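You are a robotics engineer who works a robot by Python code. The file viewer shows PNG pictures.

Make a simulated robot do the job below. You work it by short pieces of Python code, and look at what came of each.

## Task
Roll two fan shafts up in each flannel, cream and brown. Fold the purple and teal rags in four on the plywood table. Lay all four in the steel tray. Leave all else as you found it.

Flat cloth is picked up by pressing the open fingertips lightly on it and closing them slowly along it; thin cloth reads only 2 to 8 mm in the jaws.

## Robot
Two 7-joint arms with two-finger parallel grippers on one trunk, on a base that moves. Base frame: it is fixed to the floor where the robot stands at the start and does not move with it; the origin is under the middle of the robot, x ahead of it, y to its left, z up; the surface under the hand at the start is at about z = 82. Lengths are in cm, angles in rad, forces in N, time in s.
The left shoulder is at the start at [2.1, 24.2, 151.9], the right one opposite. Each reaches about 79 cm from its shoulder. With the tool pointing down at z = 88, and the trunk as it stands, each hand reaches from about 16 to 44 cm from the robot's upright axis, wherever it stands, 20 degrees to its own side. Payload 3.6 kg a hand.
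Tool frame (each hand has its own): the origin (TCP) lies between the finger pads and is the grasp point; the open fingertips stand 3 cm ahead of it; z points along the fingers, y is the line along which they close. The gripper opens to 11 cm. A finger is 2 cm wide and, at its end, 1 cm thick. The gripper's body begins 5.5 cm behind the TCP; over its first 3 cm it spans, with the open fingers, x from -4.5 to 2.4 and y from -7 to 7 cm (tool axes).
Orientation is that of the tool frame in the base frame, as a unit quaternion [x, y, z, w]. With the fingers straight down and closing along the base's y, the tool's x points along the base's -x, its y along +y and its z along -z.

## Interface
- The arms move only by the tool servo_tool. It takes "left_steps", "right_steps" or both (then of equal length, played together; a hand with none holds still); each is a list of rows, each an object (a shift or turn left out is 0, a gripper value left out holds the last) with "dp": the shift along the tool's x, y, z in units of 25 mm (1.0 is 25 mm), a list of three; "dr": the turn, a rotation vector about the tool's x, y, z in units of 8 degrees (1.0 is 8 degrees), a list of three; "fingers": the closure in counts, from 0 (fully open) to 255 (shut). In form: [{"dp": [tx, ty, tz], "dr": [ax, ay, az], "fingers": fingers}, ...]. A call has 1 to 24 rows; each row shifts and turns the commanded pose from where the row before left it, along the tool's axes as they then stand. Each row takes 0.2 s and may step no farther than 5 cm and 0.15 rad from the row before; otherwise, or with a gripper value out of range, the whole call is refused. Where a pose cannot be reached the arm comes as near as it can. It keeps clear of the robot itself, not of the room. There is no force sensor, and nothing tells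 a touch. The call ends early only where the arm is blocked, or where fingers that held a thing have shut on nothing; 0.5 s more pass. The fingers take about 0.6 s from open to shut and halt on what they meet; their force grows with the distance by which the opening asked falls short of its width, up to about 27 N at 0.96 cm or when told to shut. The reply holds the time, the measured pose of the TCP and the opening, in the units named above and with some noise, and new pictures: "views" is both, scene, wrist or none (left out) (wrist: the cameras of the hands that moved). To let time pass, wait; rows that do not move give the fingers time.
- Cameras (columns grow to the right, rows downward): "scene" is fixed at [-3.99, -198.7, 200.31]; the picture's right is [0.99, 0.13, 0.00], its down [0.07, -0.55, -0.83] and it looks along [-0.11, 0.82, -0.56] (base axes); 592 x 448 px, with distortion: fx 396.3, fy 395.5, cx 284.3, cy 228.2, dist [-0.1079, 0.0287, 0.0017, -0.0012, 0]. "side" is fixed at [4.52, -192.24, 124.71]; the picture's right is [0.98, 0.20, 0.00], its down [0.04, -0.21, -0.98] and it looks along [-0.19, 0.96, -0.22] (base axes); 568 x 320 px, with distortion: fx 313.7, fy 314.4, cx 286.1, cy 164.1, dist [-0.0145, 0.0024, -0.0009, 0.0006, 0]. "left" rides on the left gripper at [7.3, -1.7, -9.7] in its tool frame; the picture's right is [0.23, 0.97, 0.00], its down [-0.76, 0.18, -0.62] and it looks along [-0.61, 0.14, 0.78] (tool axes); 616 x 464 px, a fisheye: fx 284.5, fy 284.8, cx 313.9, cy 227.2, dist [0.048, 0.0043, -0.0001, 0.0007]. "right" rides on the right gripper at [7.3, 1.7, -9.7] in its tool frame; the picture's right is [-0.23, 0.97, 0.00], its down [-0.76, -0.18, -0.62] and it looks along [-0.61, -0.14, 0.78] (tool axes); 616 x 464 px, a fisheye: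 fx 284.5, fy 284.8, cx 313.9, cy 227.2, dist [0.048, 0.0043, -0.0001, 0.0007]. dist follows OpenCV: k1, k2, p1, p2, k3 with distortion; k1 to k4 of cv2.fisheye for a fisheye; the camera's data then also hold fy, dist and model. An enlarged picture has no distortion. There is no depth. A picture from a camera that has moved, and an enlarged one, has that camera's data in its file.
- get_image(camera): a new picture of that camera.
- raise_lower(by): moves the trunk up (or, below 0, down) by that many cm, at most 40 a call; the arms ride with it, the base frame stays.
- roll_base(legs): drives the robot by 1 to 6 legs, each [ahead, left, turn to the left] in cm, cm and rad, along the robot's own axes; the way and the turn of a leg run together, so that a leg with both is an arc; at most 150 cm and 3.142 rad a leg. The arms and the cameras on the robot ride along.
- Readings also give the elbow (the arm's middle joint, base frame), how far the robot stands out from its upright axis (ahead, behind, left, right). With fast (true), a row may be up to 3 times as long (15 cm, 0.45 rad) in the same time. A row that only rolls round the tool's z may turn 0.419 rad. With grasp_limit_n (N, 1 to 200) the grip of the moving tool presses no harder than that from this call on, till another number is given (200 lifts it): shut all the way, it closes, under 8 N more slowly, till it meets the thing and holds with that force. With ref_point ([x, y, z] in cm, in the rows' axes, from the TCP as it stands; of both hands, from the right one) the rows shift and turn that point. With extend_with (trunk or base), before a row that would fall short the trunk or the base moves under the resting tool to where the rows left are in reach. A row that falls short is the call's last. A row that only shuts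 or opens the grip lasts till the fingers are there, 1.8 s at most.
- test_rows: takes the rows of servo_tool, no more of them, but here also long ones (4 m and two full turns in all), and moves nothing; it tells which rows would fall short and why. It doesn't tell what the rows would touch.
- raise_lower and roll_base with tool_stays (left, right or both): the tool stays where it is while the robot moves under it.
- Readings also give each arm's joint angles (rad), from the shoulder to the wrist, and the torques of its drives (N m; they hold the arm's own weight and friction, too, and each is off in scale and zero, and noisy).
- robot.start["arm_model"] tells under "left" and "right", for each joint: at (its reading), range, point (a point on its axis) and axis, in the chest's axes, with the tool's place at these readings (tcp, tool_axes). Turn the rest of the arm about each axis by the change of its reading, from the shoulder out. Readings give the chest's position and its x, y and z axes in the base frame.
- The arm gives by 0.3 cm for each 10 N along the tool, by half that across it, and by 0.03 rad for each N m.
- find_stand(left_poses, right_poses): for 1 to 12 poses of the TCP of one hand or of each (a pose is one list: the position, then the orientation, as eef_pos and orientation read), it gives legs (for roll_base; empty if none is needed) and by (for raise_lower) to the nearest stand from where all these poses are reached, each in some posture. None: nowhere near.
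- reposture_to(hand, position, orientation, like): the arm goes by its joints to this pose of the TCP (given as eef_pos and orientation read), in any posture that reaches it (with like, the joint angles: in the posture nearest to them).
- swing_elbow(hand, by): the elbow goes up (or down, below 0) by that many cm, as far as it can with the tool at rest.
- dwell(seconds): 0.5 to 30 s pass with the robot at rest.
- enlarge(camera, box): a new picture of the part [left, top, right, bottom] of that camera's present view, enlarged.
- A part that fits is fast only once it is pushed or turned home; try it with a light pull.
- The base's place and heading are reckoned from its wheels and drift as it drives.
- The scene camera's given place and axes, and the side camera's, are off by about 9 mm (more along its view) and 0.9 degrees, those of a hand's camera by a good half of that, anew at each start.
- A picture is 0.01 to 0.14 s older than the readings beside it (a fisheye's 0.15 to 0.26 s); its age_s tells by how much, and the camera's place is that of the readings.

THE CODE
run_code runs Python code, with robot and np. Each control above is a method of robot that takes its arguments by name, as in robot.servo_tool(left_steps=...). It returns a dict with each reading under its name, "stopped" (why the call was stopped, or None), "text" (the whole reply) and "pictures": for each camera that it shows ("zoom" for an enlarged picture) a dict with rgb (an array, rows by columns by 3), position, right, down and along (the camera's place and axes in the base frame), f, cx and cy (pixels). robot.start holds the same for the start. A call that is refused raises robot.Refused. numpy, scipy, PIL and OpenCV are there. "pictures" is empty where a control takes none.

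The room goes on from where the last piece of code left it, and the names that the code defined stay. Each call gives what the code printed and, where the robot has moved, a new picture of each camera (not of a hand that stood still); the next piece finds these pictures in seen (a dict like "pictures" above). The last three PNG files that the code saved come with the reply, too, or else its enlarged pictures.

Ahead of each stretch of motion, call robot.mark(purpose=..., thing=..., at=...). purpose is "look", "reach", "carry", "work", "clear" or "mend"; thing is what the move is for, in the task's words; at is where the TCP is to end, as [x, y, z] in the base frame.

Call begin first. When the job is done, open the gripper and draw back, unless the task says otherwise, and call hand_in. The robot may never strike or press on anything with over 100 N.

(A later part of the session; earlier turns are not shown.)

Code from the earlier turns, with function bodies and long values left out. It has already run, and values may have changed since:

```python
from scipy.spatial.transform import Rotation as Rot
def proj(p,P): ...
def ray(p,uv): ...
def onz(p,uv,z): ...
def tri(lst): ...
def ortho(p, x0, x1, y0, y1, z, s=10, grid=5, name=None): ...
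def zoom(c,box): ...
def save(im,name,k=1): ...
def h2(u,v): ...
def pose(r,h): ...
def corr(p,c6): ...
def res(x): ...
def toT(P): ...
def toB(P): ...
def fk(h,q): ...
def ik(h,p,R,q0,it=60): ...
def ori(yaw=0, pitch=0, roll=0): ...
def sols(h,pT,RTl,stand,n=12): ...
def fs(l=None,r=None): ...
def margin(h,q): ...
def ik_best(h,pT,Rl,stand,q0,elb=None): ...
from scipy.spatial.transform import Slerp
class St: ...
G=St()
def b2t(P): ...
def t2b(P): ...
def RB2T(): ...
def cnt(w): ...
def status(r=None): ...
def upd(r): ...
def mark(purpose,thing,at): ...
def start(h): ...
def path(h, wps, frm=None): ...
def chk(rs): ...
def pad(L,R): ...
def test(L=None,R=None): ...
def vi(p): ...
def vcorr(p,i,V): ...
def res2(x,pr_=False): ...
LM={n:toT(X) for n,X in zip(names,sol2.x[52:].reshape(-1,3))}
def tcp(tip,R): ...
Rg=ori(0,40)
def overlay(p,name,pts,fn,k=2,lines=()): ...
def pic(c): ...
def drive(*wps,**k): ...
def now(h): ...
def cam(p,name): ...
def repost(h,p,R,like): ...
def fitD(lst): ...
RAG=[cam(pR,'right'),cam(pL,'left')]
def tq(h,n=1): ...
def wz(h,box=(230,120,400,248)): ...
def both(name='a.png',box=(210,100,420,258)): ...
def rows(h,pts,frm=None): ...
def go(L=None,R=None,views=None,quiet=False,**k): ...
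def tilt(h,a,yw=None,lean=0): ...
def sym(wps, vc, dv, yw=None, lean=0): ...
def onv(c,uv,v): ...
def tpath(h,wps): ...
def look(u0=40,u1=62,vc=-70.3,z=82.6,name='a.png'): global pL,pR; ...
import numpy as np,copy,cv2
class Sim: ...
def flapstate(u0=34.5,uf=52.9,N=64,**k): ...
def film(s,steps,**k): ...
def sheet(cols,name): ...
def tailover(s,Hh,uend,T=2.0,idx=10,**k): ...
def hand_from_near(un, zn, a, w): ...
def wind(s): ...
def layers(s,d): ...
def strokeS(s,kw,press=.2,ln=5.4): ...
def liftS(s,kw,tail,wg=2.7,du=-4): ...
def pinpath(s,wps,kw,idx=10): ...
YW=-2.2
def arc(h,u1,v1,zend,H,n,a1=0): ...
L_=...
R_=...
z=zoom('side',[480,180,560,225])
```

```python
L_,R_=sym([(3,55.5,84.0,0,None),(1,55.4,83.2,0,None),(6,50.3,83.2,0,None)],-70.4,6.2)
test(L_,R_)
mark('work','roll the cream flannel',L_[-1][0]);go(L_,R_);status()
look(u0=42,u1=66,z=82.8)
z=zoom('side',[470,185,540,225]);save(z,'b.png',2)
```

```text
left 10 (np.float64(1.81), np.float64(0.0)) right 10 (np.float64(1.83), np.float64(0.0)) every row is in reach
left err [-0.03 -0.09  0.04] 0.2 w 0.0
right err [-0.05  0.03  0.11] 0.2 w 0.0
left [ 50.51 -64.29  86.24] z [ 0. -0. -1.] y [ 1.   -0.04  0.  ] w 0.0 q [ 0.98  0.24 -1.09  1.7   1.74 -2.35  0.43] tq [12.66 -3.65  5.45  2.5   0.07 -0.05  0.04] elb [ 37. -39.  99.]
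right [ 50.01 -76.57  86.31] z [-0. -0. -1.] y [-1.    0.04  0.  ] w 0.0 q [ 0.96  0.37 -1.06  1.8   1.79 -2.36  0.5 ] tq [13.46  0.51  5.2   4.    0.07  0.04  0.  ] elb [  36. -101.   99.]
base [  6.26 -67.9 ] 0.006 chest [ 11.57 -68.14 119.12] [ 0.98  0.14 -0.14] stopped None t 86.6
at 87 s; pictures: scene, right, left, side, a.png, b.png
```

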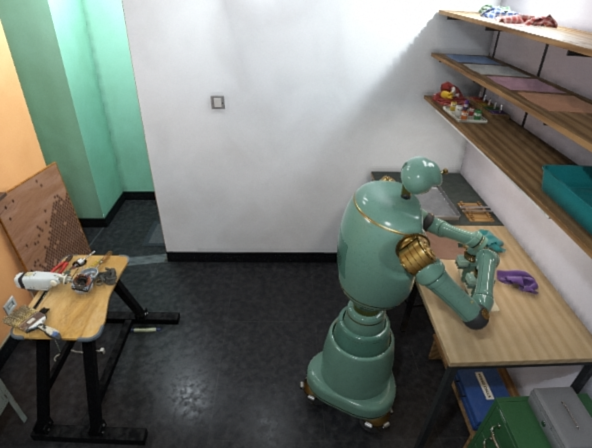

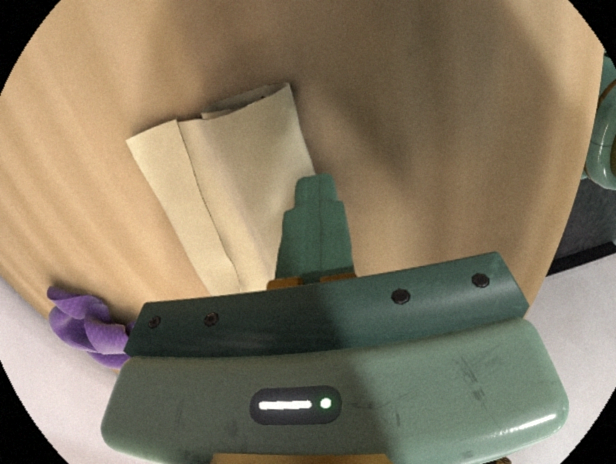

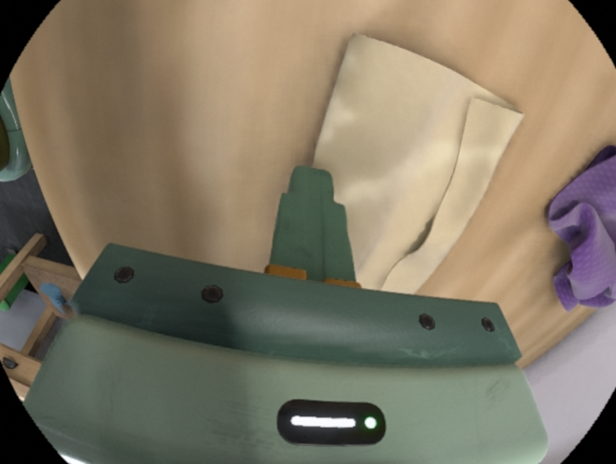

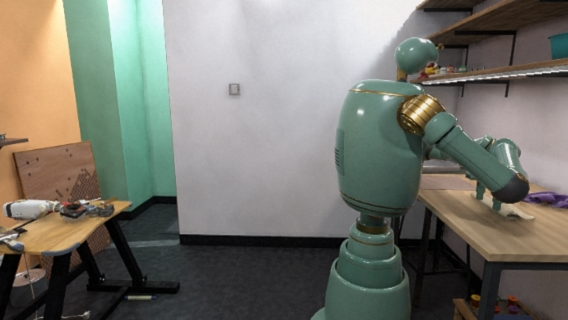

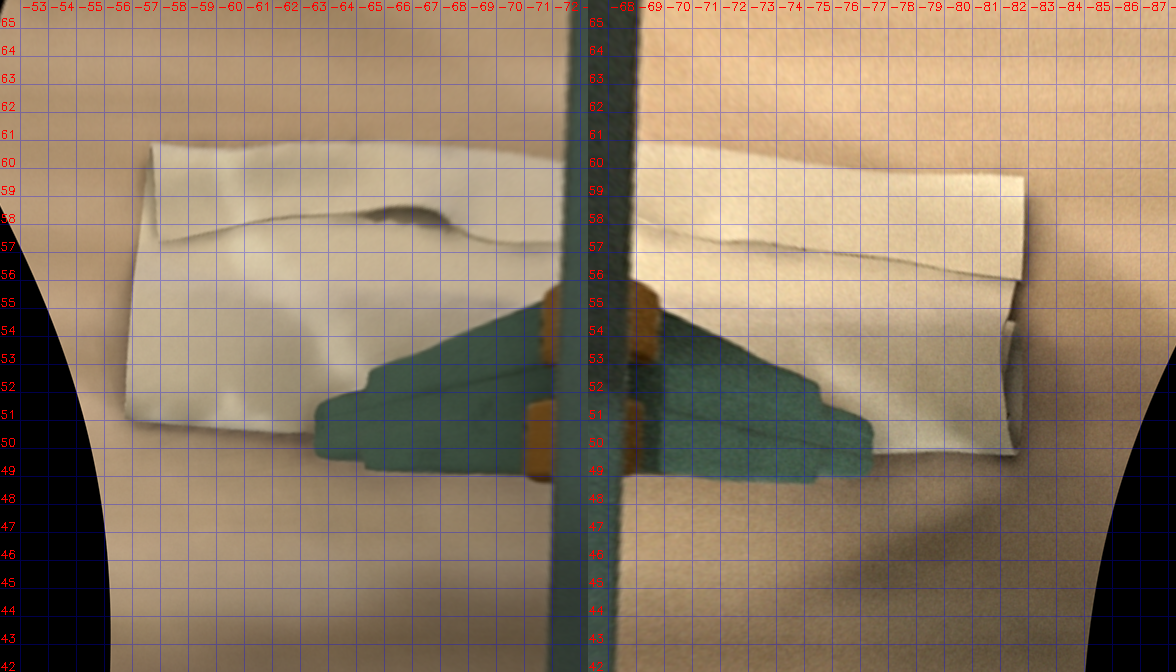

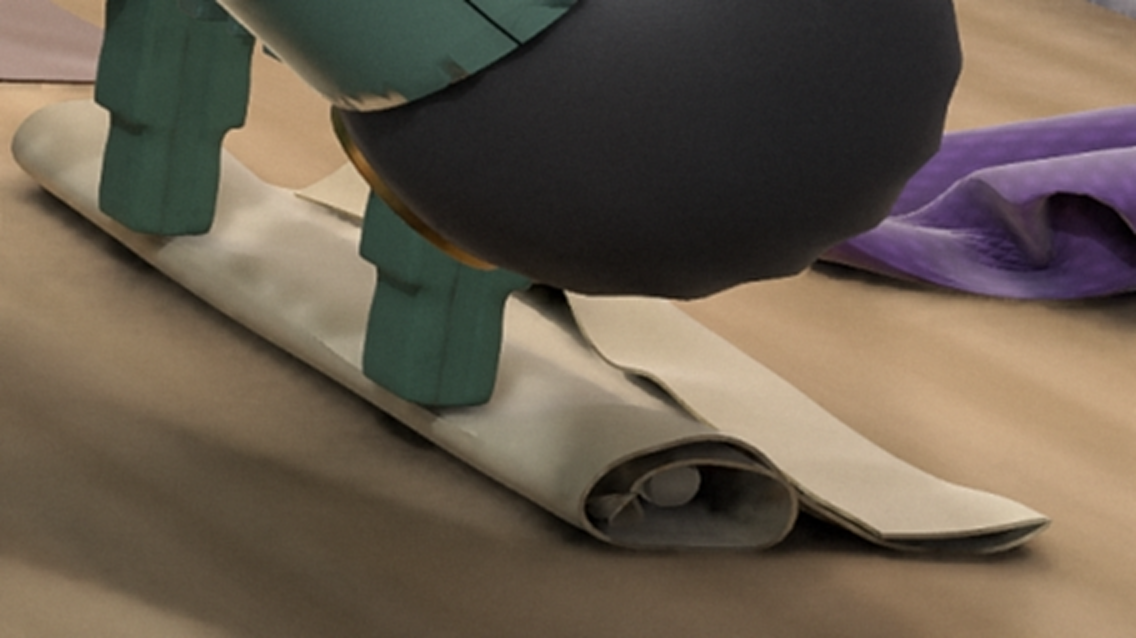

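```python
cs=cam(z,'side');print('far shaft end',onz(cs,h2(670,486),82.65),'bottom',onz(cs,[h2(600,543),h2(770,546)],81.9))
def stroke(u0,u1,zz,w,vc,dv=6.2,lift=True,n=None):
    p0,R0=start('left');t0=p0+R0.apply([0,0,3]);uc=t0[0]+dv*np.sin(np.radians(YW))
    W=[(2,uc+.6,zz+2.0,0,None),(3,u0,zz+1.7,0,w)] if lift else []
    W+=[(2,u0-.1,zz,0,None),(n or int(abs(u0-u1)/1.1),u1,zz,0,None)]
    return sym(W,vc,dv)
L_,R_=stroke(55.4,45.8,83.25,1.5,-70.3)
test(L_,R_)
mark('work','roll the cream flannel',L_[-1][0]);go(L_,R_);status()
look(u0=38,u1=60,z=82.8)
z=zoom('side',[455,185,525,225]);save(z,'b.png',2)
```

```text
far shaft end [[ 53.2  -80.99  82.65]] bottom [[ 50.75 -82.63  81.9 ]
 [ 54.43 -82.63  81.9 ]]
left 15 (np.float64(2.06), np.float64(0.0)) right 15 (np.float64(2.06), np.float64(0.0)) every row is in reach
left err [-0.02 -0.    0.  ] 0.2 w 1.5
right err [-0.07  0.08  0.14] 0.1 w 1.53
left [ 46.02 -64.11  86.25] z [-0. -0. -1.] y [ 1.   -0.04 -0.  ] w 1.5 q [ 0.94  0.3  -1.14  1.87  1.79 -2.4   0.59] tq [10.94 -2.27  5.11  2.93  0.    0.06  0.06] elb [ 36. -37.  98.]
right [ 45.49 -76.42  86.39] z [-0. -0. -1.] y [-1.    0.04  0.  ] w 1.53 q [ 0.93  0.42 -1.12  1.98  1.83 -2.39  0.66] tq [12.03  1.52  4.77  4.29  0.06  0.02  0.02] elb [  35. -103.   99.]
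base [  6.26 -67.9 ] 0.006 chest [ 11.58 -68.14 119.13] [ 0.98  0.14 -0.14] stopped None t 90.5
at 92 s; pictures: scene, right, left, side, a.png, b.png
```

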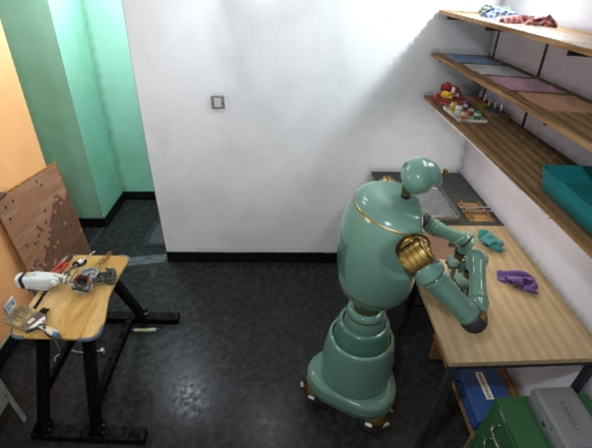

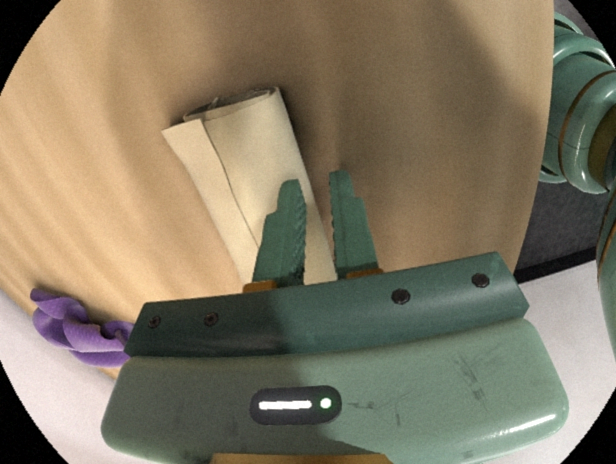

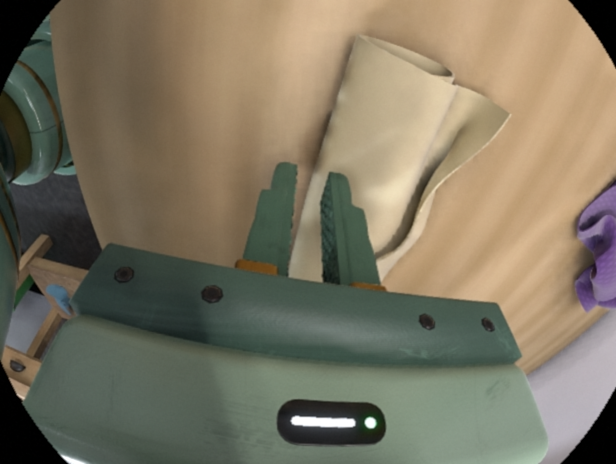

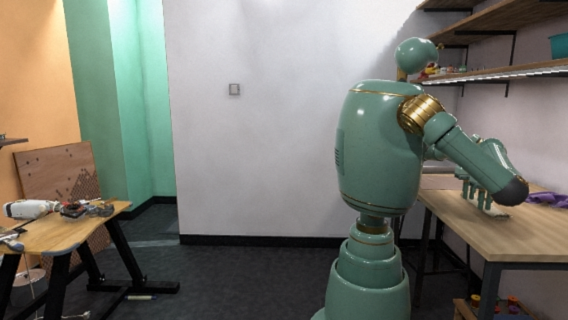

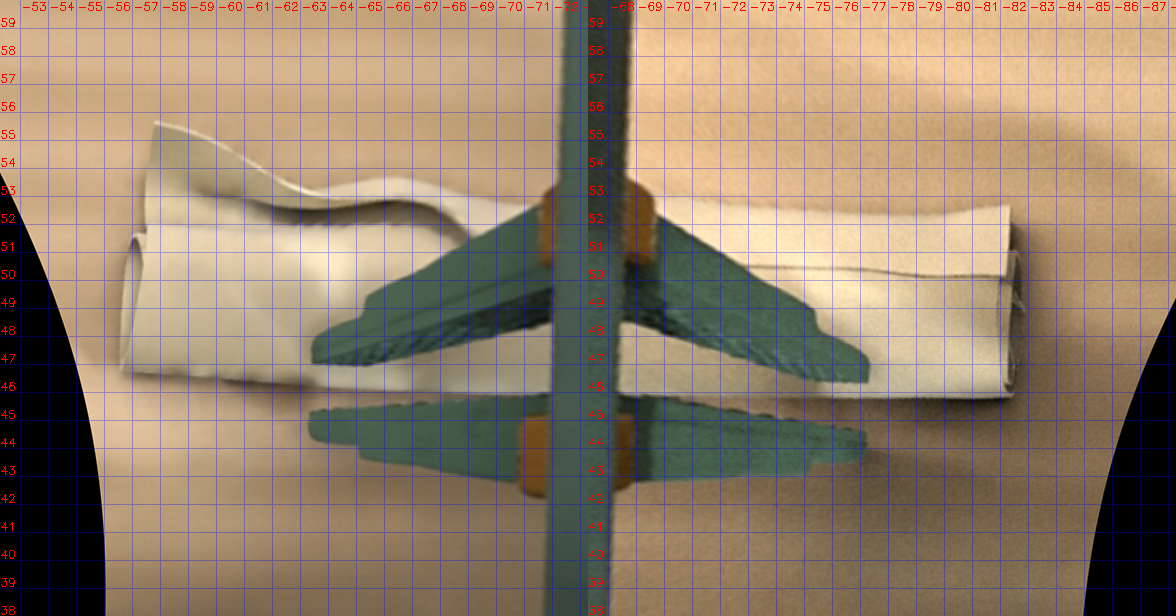

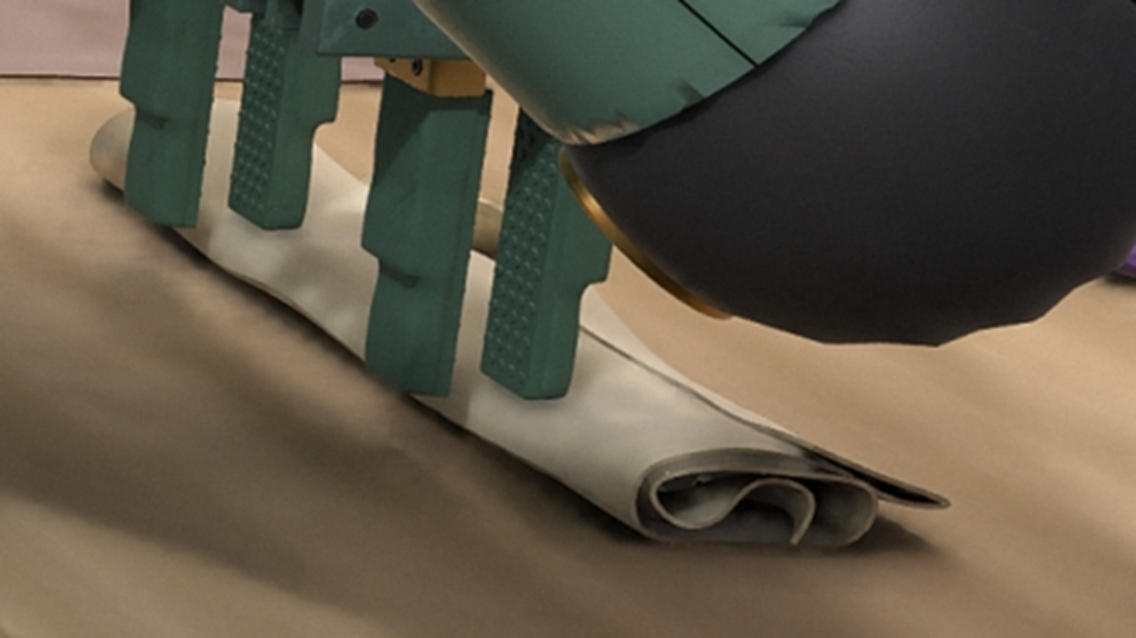

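```python
L_,R_=stroke(51.6,41.9,83.38,1.5,-70.1)
test(L_,R_)
mark('work','roll the cream flannel',L_[-1][0]);go(L_,R_);status()
look(u0=34,u1=56,z=82.8)
z=zoom('side',[440,185,510,225]);save(z,'b.png',2)
```

```text
left 15 (np.float64(2.4), np.float64(0.0)) right 15 (np.float64(2.4), np.float64(0.0)) every row is in reach
left err [-0.04 -0.01  0.09] 0.3 w 1.5
right err [-0.09  0.08  0.09] 0.2 w 1.53
left [ 42.1  -63.92  86.47] z [ 0. -0. -1.] y [ 1.   -0.04  0.  ] w 1.5 q [ 0.94  0.34 -1.22  2.01  1.83 -2.41  0.73] tq [10.35 -2.69  4.6   2.15  0.03 -0.08  0.05] elb [ 36. -36.  98.]
right [ 41.58 -76.22  86.47] z [-0. -0. -1.] y [-1.    0.04  0.  ] w 1.53 q [ 0.92  0.45 -1.19  2.11  1.85 -2.41  0.8 ] tq [11.36  0.57  5.1   3.8   0.09  0.09 -0.03] elb [  35. -103.   99.]
base [  6.26 -67.9 ] 0.006 chest [ 11.55 -68.14 119.09] [ 0.98  0.14 -0.14] stopped None t 96.3
at 96 s; pictures: scene, right, left, side, a.png, b.png
```

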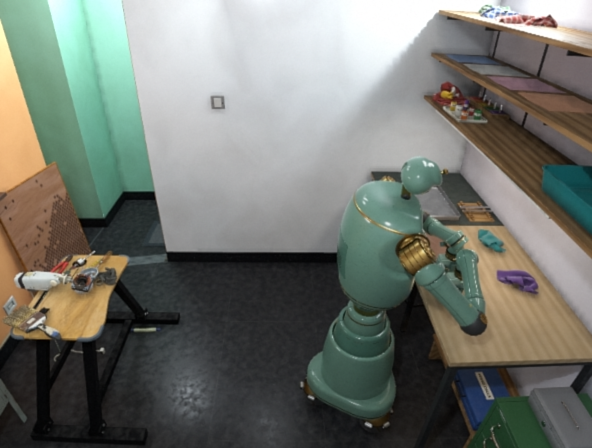

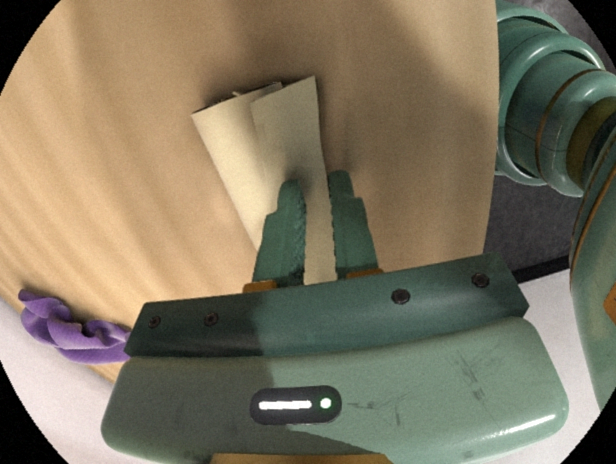

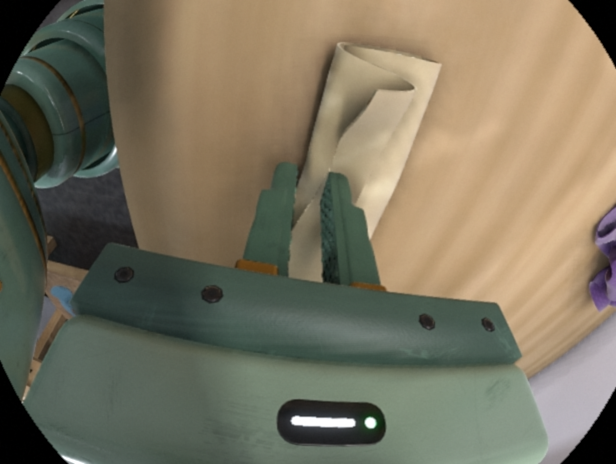

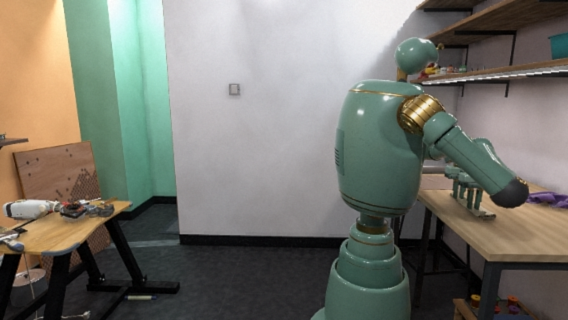

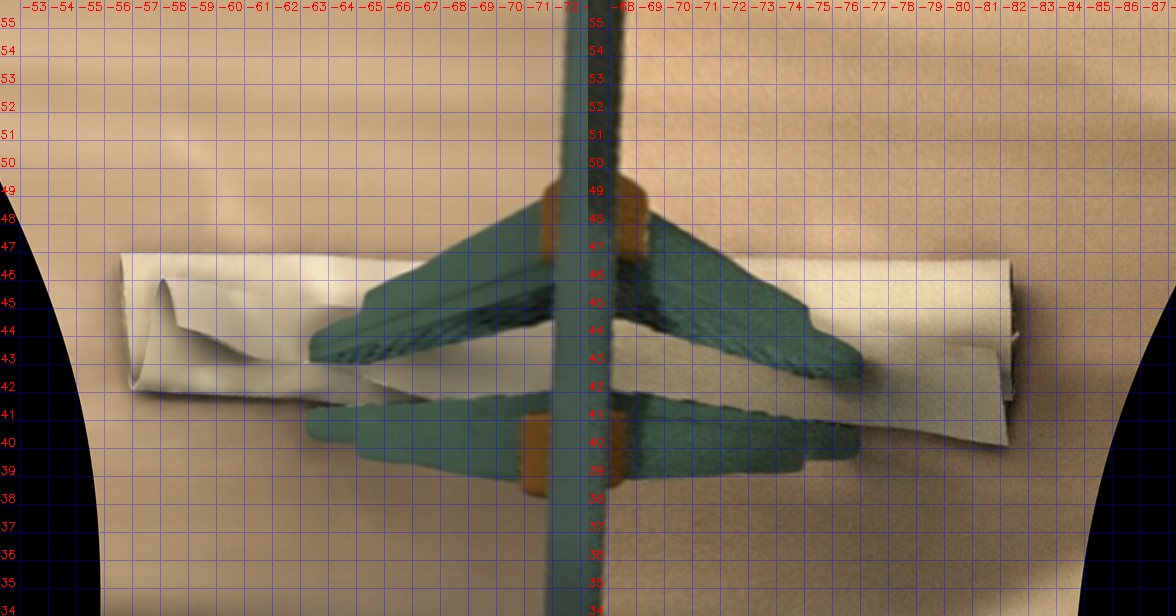

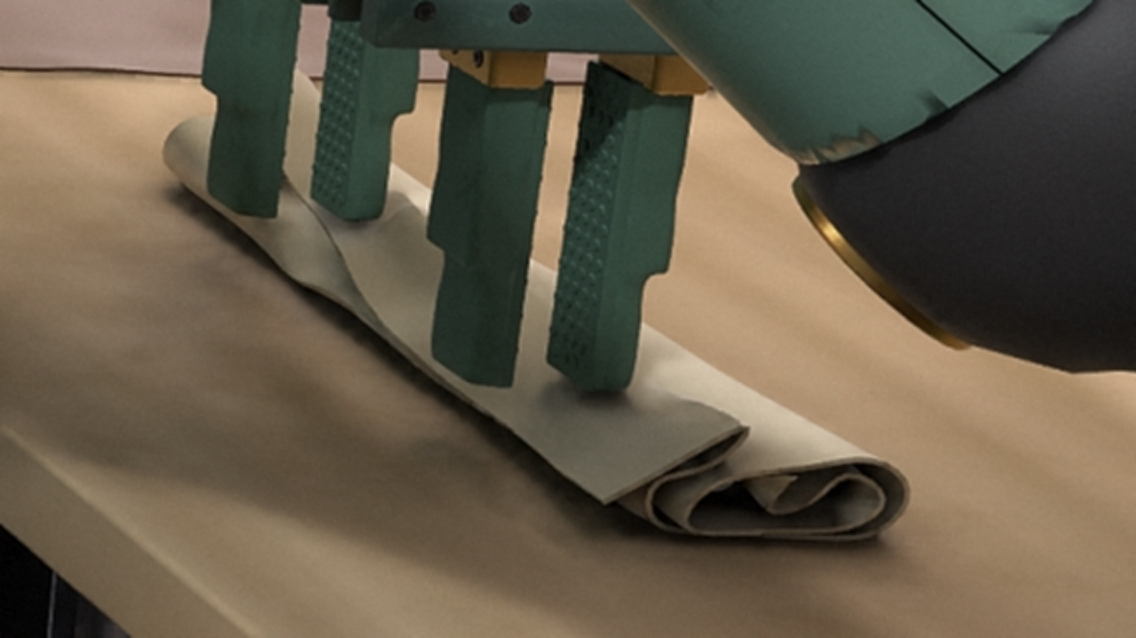

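```python
YW=-1.2
L_,R_=stroke(47.4,37.6,83.4,1.5,-69.8)
test(L_,R_)
mark('work','roll the cream flannel',L_[-1][0]);go(L_,R_);status()
look(u0=30,u1=52,z=82.8)
z=zoom('side',[425,185,495,225]);save(z,'b.png',2)
```

```text
left 15 (np.float64(2.2), np.float64(0.009)) right 15 (np.float64(2.17), np.float64(0.009)) every row is in reach
left err [-0.02  0.01  0.06] 0.3 w 1.5
right err [-0.08  0.1   0.1 ] 0.1 w 1.53
left [ 37.71 -63.59  86.46] z [ 0. -0. -1.] y [ 1.   -0.02  0.  ] w 1.5 q [ 0.92  0.37 -1.29  2.16  1.84 -2.44  0.91] tq [ 9.83 -2.73  5.18  2.29  0.06  0.08  0.03] elb [ 35. -35.  98.]
right [ 37.39 -75.9   86.5 ] z [ 0. -0. -1.] y [-1.    0.02 -0.  ] w 1.53 q [ 0.91  0.46 -1.27  2.23  1.86 -2.44  0.94] tq [10.39  0.57  4.95  4.02  0.06  0.16 -0.01] elb [  35. -104.   98.]
base [  6.26 -67.9 ] 0.006 chest [ 11.6  -68.13 119.06] [ 0.98  0.14 -0.14] stopped None t 100.0
at 100 s; pictures: scene, right, left, side, a.png, b.png
```

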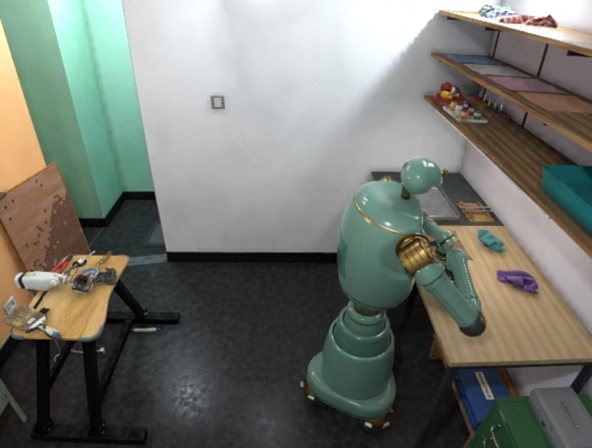

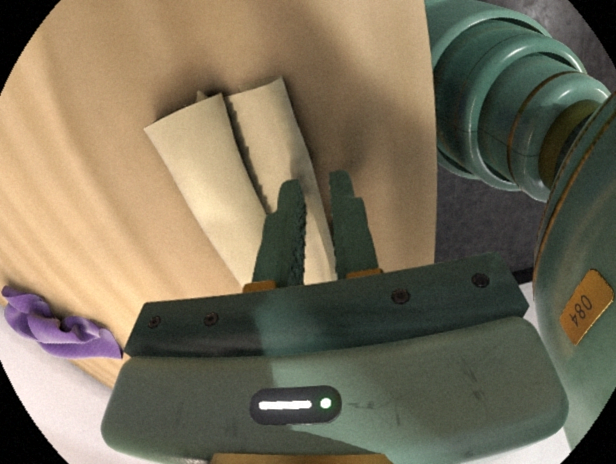

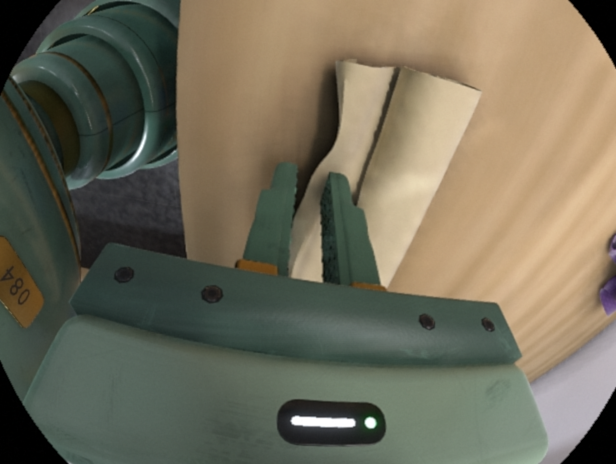

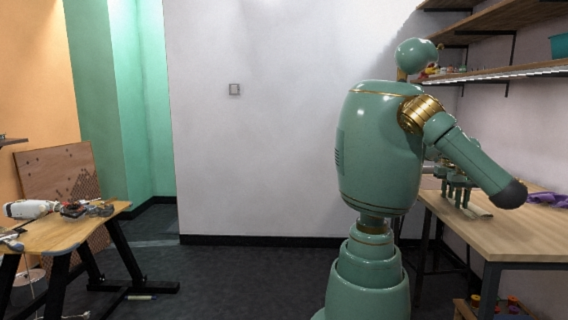

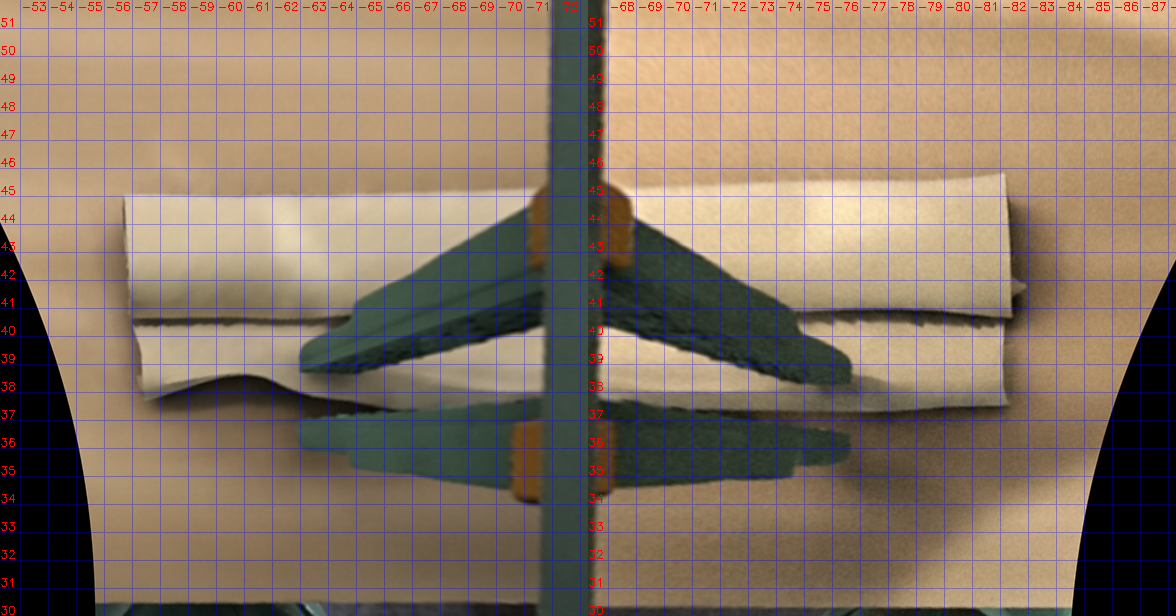

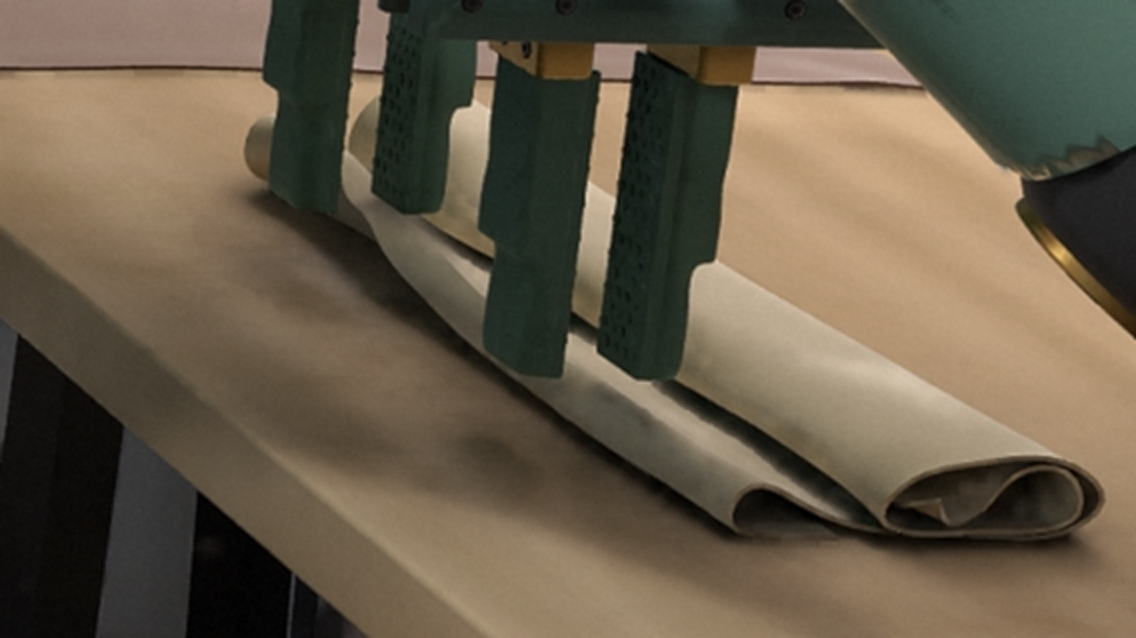

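```python
YW=0.5
L_,R_=sym([(2,38.8,85.6,0,None),(3,45.8,85.3,0,None),(2,45.7,83.25,0,None),(8,37.6,83.35,0,None)],-69.7,6.2)
test(L_,R_)
mark('work','roll the cream flannel',L_[-1][0]);go(L_,R_);status()
look(u0=30,u1=52,z=82.8)
z=zoom('side',[425,185,495,225]);save(z,'b.png',2)
```

```text
left 15 (np.float64(3.19), np.float64(0.015)) right 15 (np.float64(3.14), np.float64(0.015)) every row is in reach
left err [ 0.02 -0.04  0.23] 0.6 w 1.53
right err [-0.05  0.07  0.25] 0.3 w 1.55
left [ 37.57 -63.54  86.58] z [ 0.01 -0.   -1.  ] y [1.   0.01 0.01] w 1.53 q [ 0.91  0.37 -1.28  2.17  1.84 -2.45  0.95] tq [ 7.54 -0.67  3.68  2.21  0.45  0.08  0.01] elb [ 35. -35.  98.]
right [ 37.6  -75.83  86.6 ] z [ 0.01 -0.   -1.  ] y [-1.   -0.01 -0.01] w 1.55 q [ 0.9   0.46 -1.25  2.23  1.86 -2.45  0.9 ] tq [8.17 0.81 3.15 3.47 0.28 0.31 0.06] elb [  34. -104.   98.]
base [  6.26 -67.9 ] 0.006 chest [ 11.54 -68.15 119.14] [ 0.98  0.14 -0.14] stopped None t 103.6
at 104 s; pictures: scene, side, a.png, b.png
```

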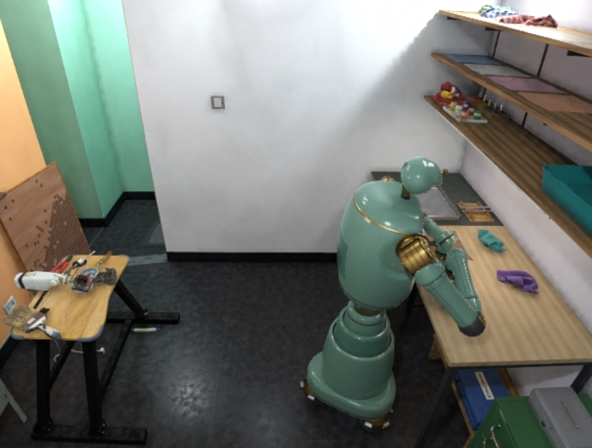

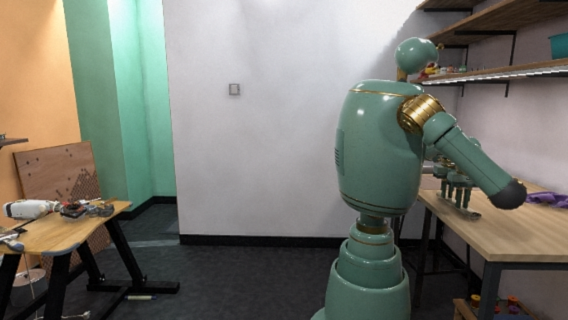

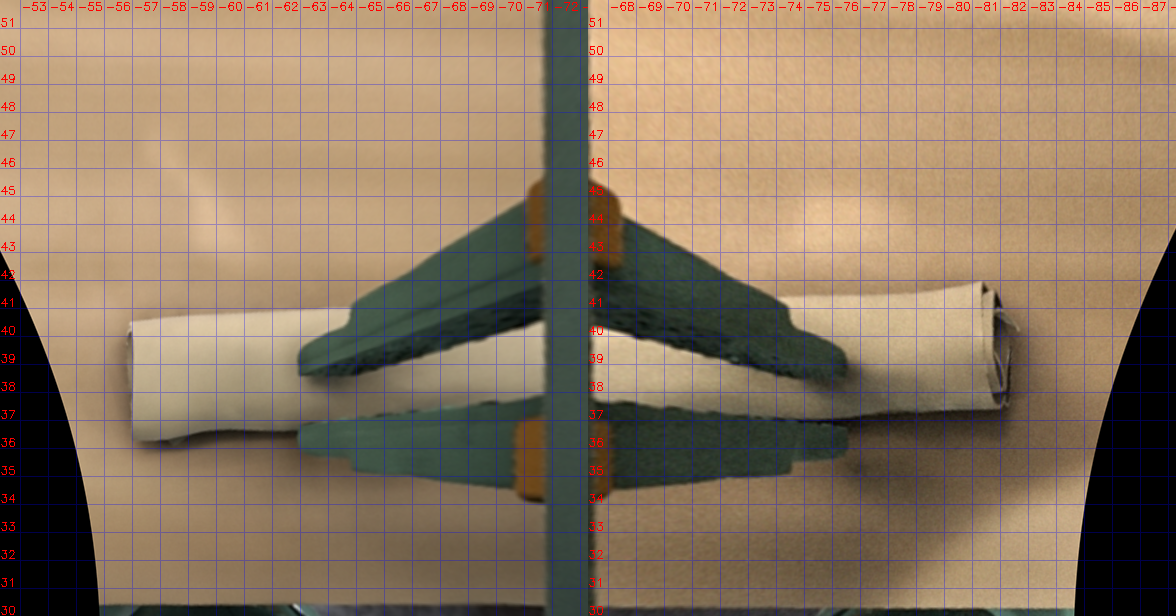

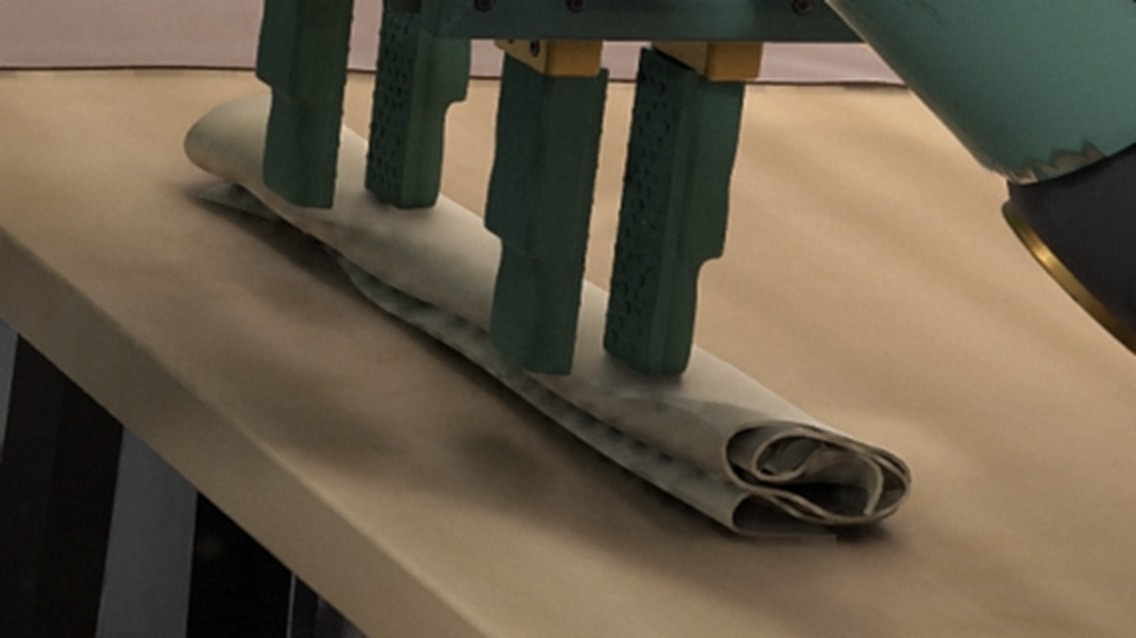

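```python
L_=tpath('left',[(3,[39,-63.5,88],None,None),(13,[62,-46,94],Rg,3.7)])
R_=tpath('right',[(3,[39,-76,88],None,None),(10,[52,-84,93],tilt('right',5),4.0)])
test(L_,R_)
mark('clear','cream roll',L_[-1][0]);go(L_,R_);status()
z=zoom('side',[425,185,495,225]);save(z,'c.png',2)
mark('reach','fan shaft',[58.5,-12,96.3])
drive((3,-58,0),(3,-38,0),(5,-33,0));status()
pR=pic('right');pL=pic('left')
overlay(pR,'right',LM,'a.png');overlay(pL,'left',LM,'b.png');
```

```text
left 16 (np.float64(3.47), np.float64(0.129)) right 16 (np.float64(2.3), np.float64(0.009)) every row is in reach
left err [-0.02 -0.02  0.03] 0.2 w 3.8
right err [-0.02  0.1   0.13] 0.2 w 4.03
left [ 60.05 -46.02  96.33] z [ 0.64  0.   -0.77] y [-0.  1. -0.] w 3.8 q [ 0.82  0.73 -0.73  2.09  1.09 -1.86  1.46] tq [10.38  3.85  5.56  2.44 -0.81  0.01  0.05] elb [ 30. -25. 101.]
right [ 51.71 -83.91  96.12] z [ 0.09  0.   -1.  ] y [-1.   -0.01 -0.09] w 4.03 q [ 1.15  0.61 -0.99  1.99  2.09 -2.46  0.53] tq [13.54  2.33  5.91  2.63 -0.1   0.08  0.02] elb [  37. -108.  106.]
base [  6.26 -67.9 ] 0.006 chest [ 11.54 -68.15 119.16] [ 0.98  0.14 -0.14] stopped None t 107.5
left [ 59.25 -12.61  96.31] z [ 0.64 -0.   -0.77] y [0.01 1.   0.  ] w 3.8 q [ 0.82  0.73 -0.73  2.09  1.09 -1.86  1.46] tq [10.83  3.19  5.72  2.17 -0.71  0.    0.06] elb [ 30.   9. 101.]
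right [ 50.57 -50.46  96.1 ] z [ 0.09  0.   -1.  ] y [-1.   -0.   -0.09] w 4.03 q [ 1.15  0.61 -1.    2.    2.09 -2.46  0.53] tq [12.82  2.76  6.32  2.84 -0.12  0.08 -0.03] elb [ 36. -74. 106.]
base [  5.27 -34.28] -0.007 chest [ 10.58 -34.35 119.16] [ 0.98  0.13 -0.14] stopped None t 111.7
at 112 s; pictures: scene, right, left, side, c.png, a.png, b.png
```

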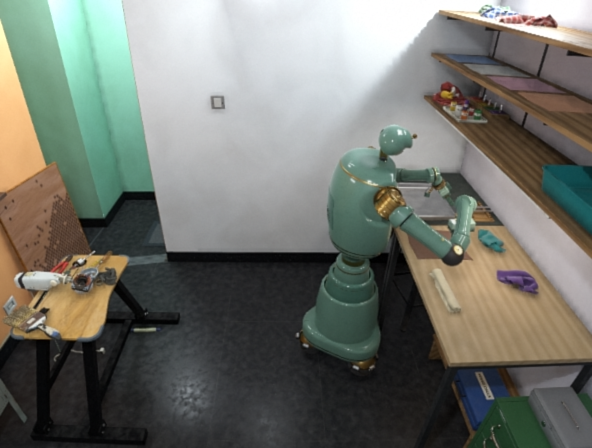

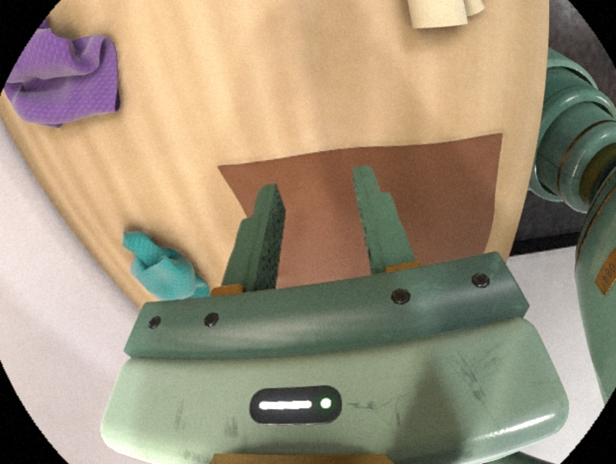

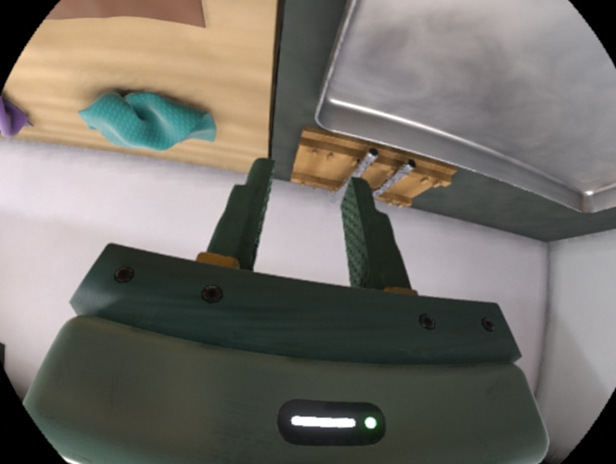

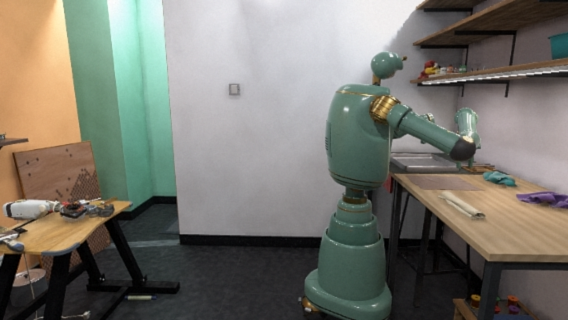

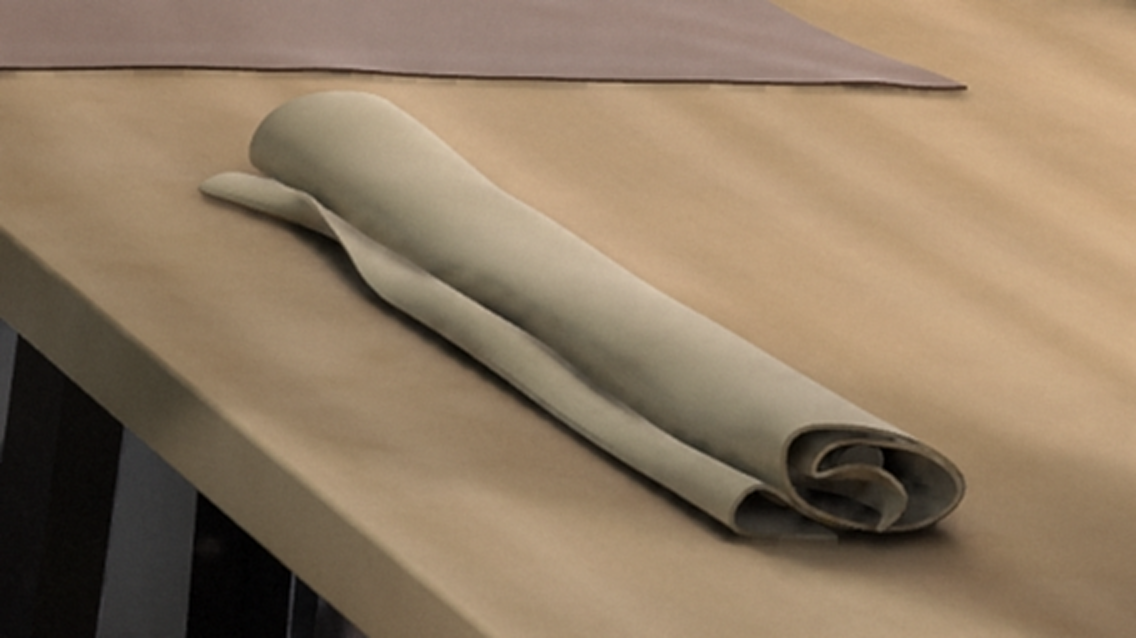

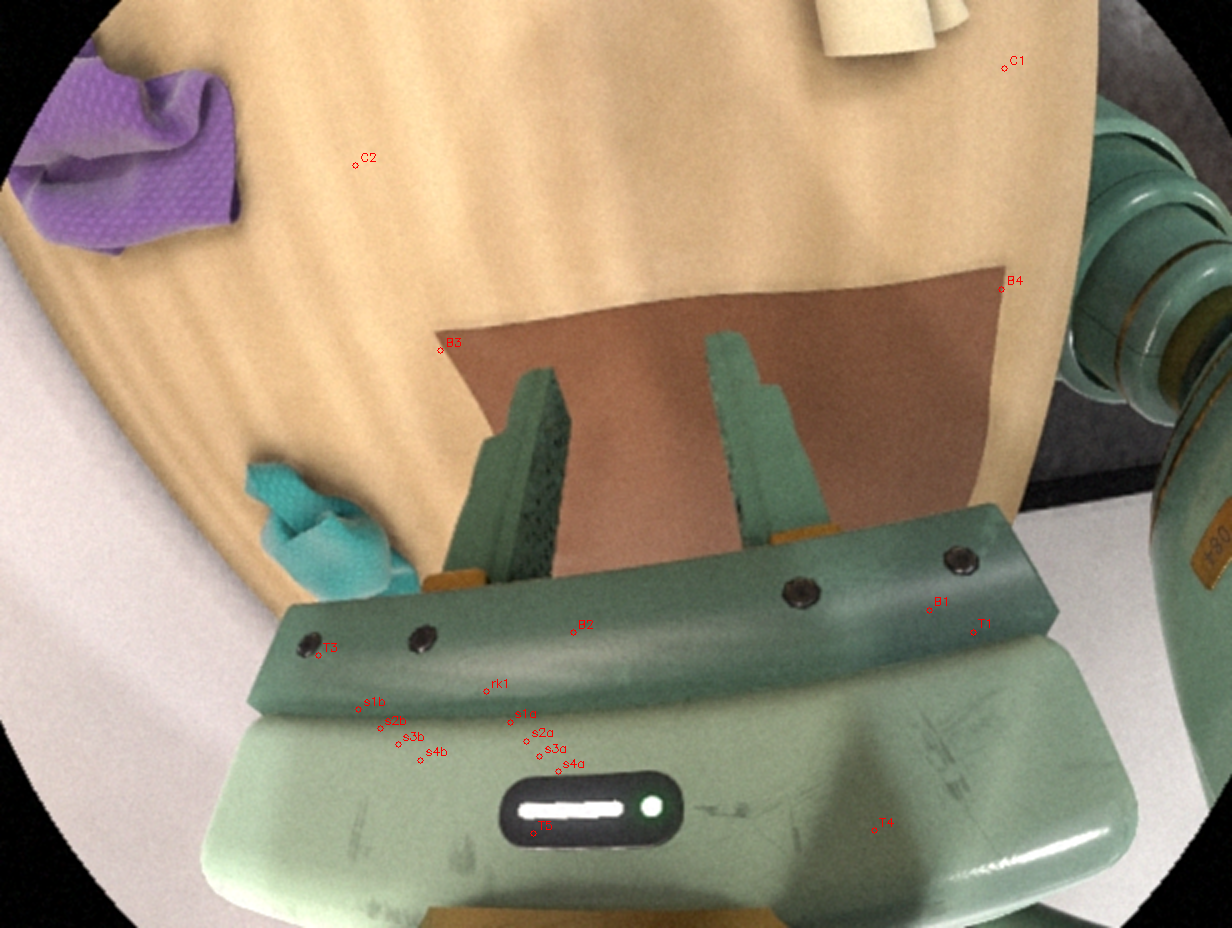

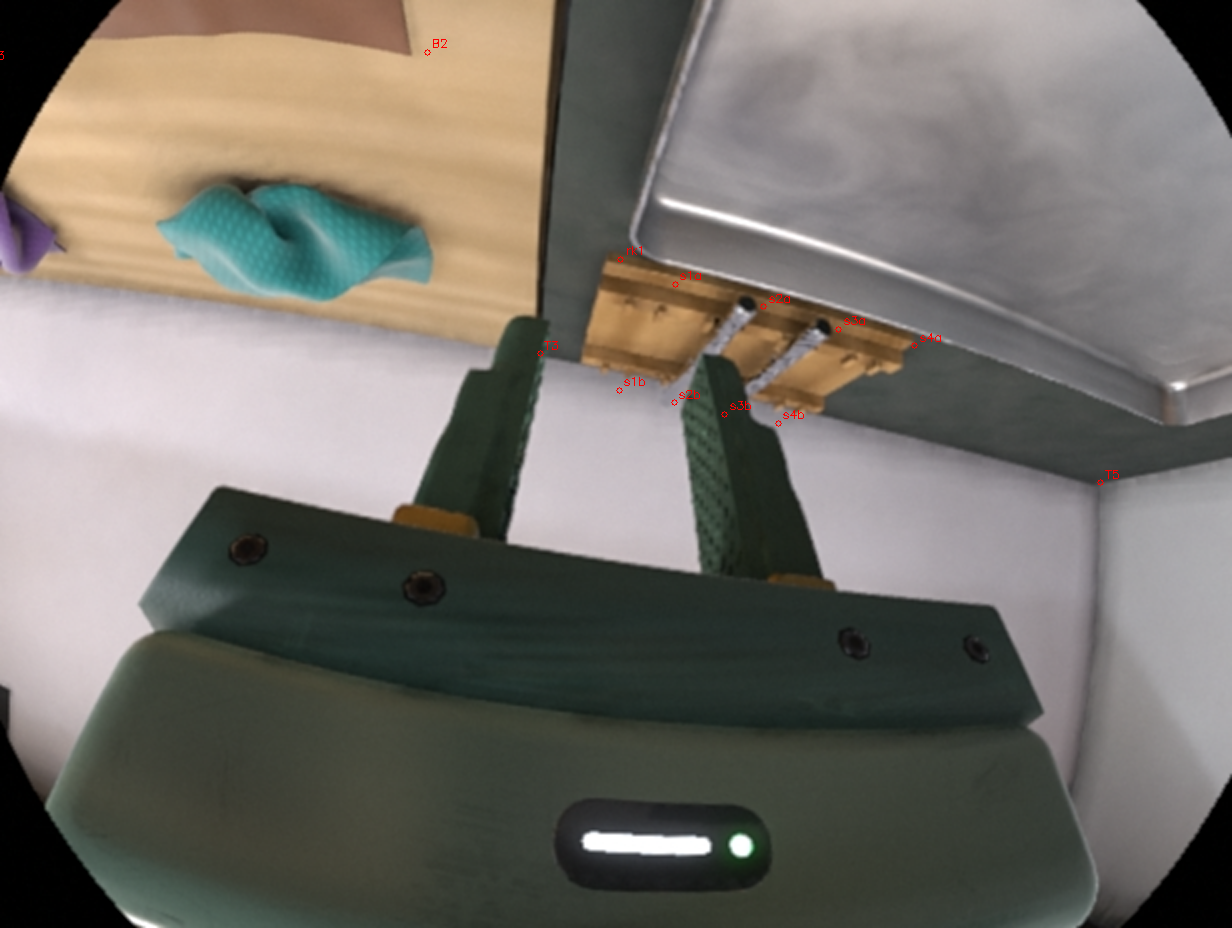

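```python
fitD([(pR,'right',h2(435,331),LM['B3']),(pR,'right',h2(1006,266),LM['B4']),(pL,'left',h2(412,56),LM['B2']),(pL,'left',h2(747,304),LM['s2a']),(pL,'left',h2(822,327),LM['s3a']),(pL,'left',h2(606,256),LM['rk1'])])
RAG+=[cam(pR,'right'),cam(pL,'left')]
G.cmd={};status()
L_=tpath('left',[(7,[78.5,-4.65,88],Rg,None),(4,[80.8,-4.65,84.15],Rg,None)])
test(L_)
```

```text
D [-0.21 -0.53] 0.0042 [-0.3  2.9 -1.5  4.5 -2.6 -2.1 -0.2 -0.3  0.6 -0.5 -1.   0.3  0.4]
left [ 59.1  -11.79  96.31] z [ 0.64 -0.   -0.77] y [0. 1. 0.] w 3.8 q [ 0.82  0.73 -0.73  2.09  1.09 -1.86  1.46] tq [10.83  3.19  5.72  2.17 -0.71  0.    0.06] elb [ 30.  10. 101.]
right [ 50.59 -49.68  96.1 ] z [ 0.09  0.   -1.  ] y [-1.   -0.01 -0.09] w 4.03 q [ 1.15  0.61 -1.    2.    2.09 -2.46  0.53] tq [12.82  2.76  6.32  2.84 -0.12  0.08 -0.03] elb [ 36. -74. 106.]
base [  5.21 -33.68] -0.003 chest [ 10.53 -33.73 119.16] [ 0.98  0.13 -0.14] stopped None t 111.7
left 11 (np.float64(4.02), np.float64(0.001)) every row is in reach
at 112 s; pictures: scene, side
```

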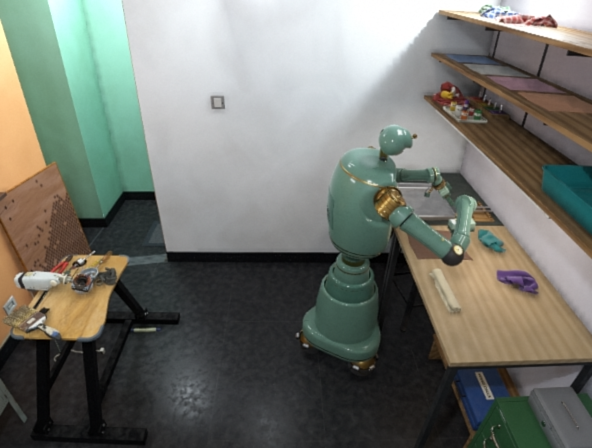

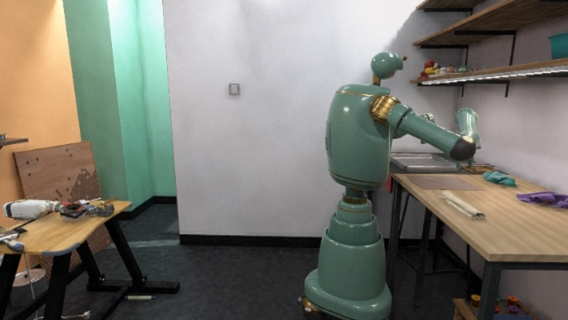

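```python
L_=tpath('left',[(7,[78.5,-4.65,88],Rg,None),(4,[80.8,-4.65,84.1],Rg,None)])
mark('reach','fan shaft',L_[-1][0]);go(L_);status()
pL=pic('left');overlay(pL,'left',{**{k:v for k,v in LM.items() if k[0] in 'sr'},'tip':now('left')[0]+Rg.apply([0,0,2.6])},'a.png');
```

```text
left err [ 0.01 -0.02  0.02] 0.3 w 3.8
left [78.88 -4.67 86.42] z [ 0.64 -0.01 -0.77] y [ 0.  1. -0.] w 3.8 q [ 1.11  0.38 -0.76  0.83  0.9  -1.02  0.56] tq [16.08  2.31  4.05  3.62 -0.37  0.34  0.04] elb [ 38.   0. 104.]
right [ 50.6  -49.64  96.1 ] z [ 0.09  0.   -1.  ] y [-1.   -0.01 -0.09] w 4.03 q [ 1.15  0.61 -1.    2.    2.09 -2.46  0.53] tq [13.17  2.46  5.98  2.75 -0.07  0.07  0.  ] elb [ 36. -74. 106.]
base [  5.21 -33.7 ] -0.003 chest [ 10.55 -33.7  119.16] [ 0.98  0.13 -0.14] stopped None t 114.3
at 114 s; pictures: scene, left, side, a.png
```

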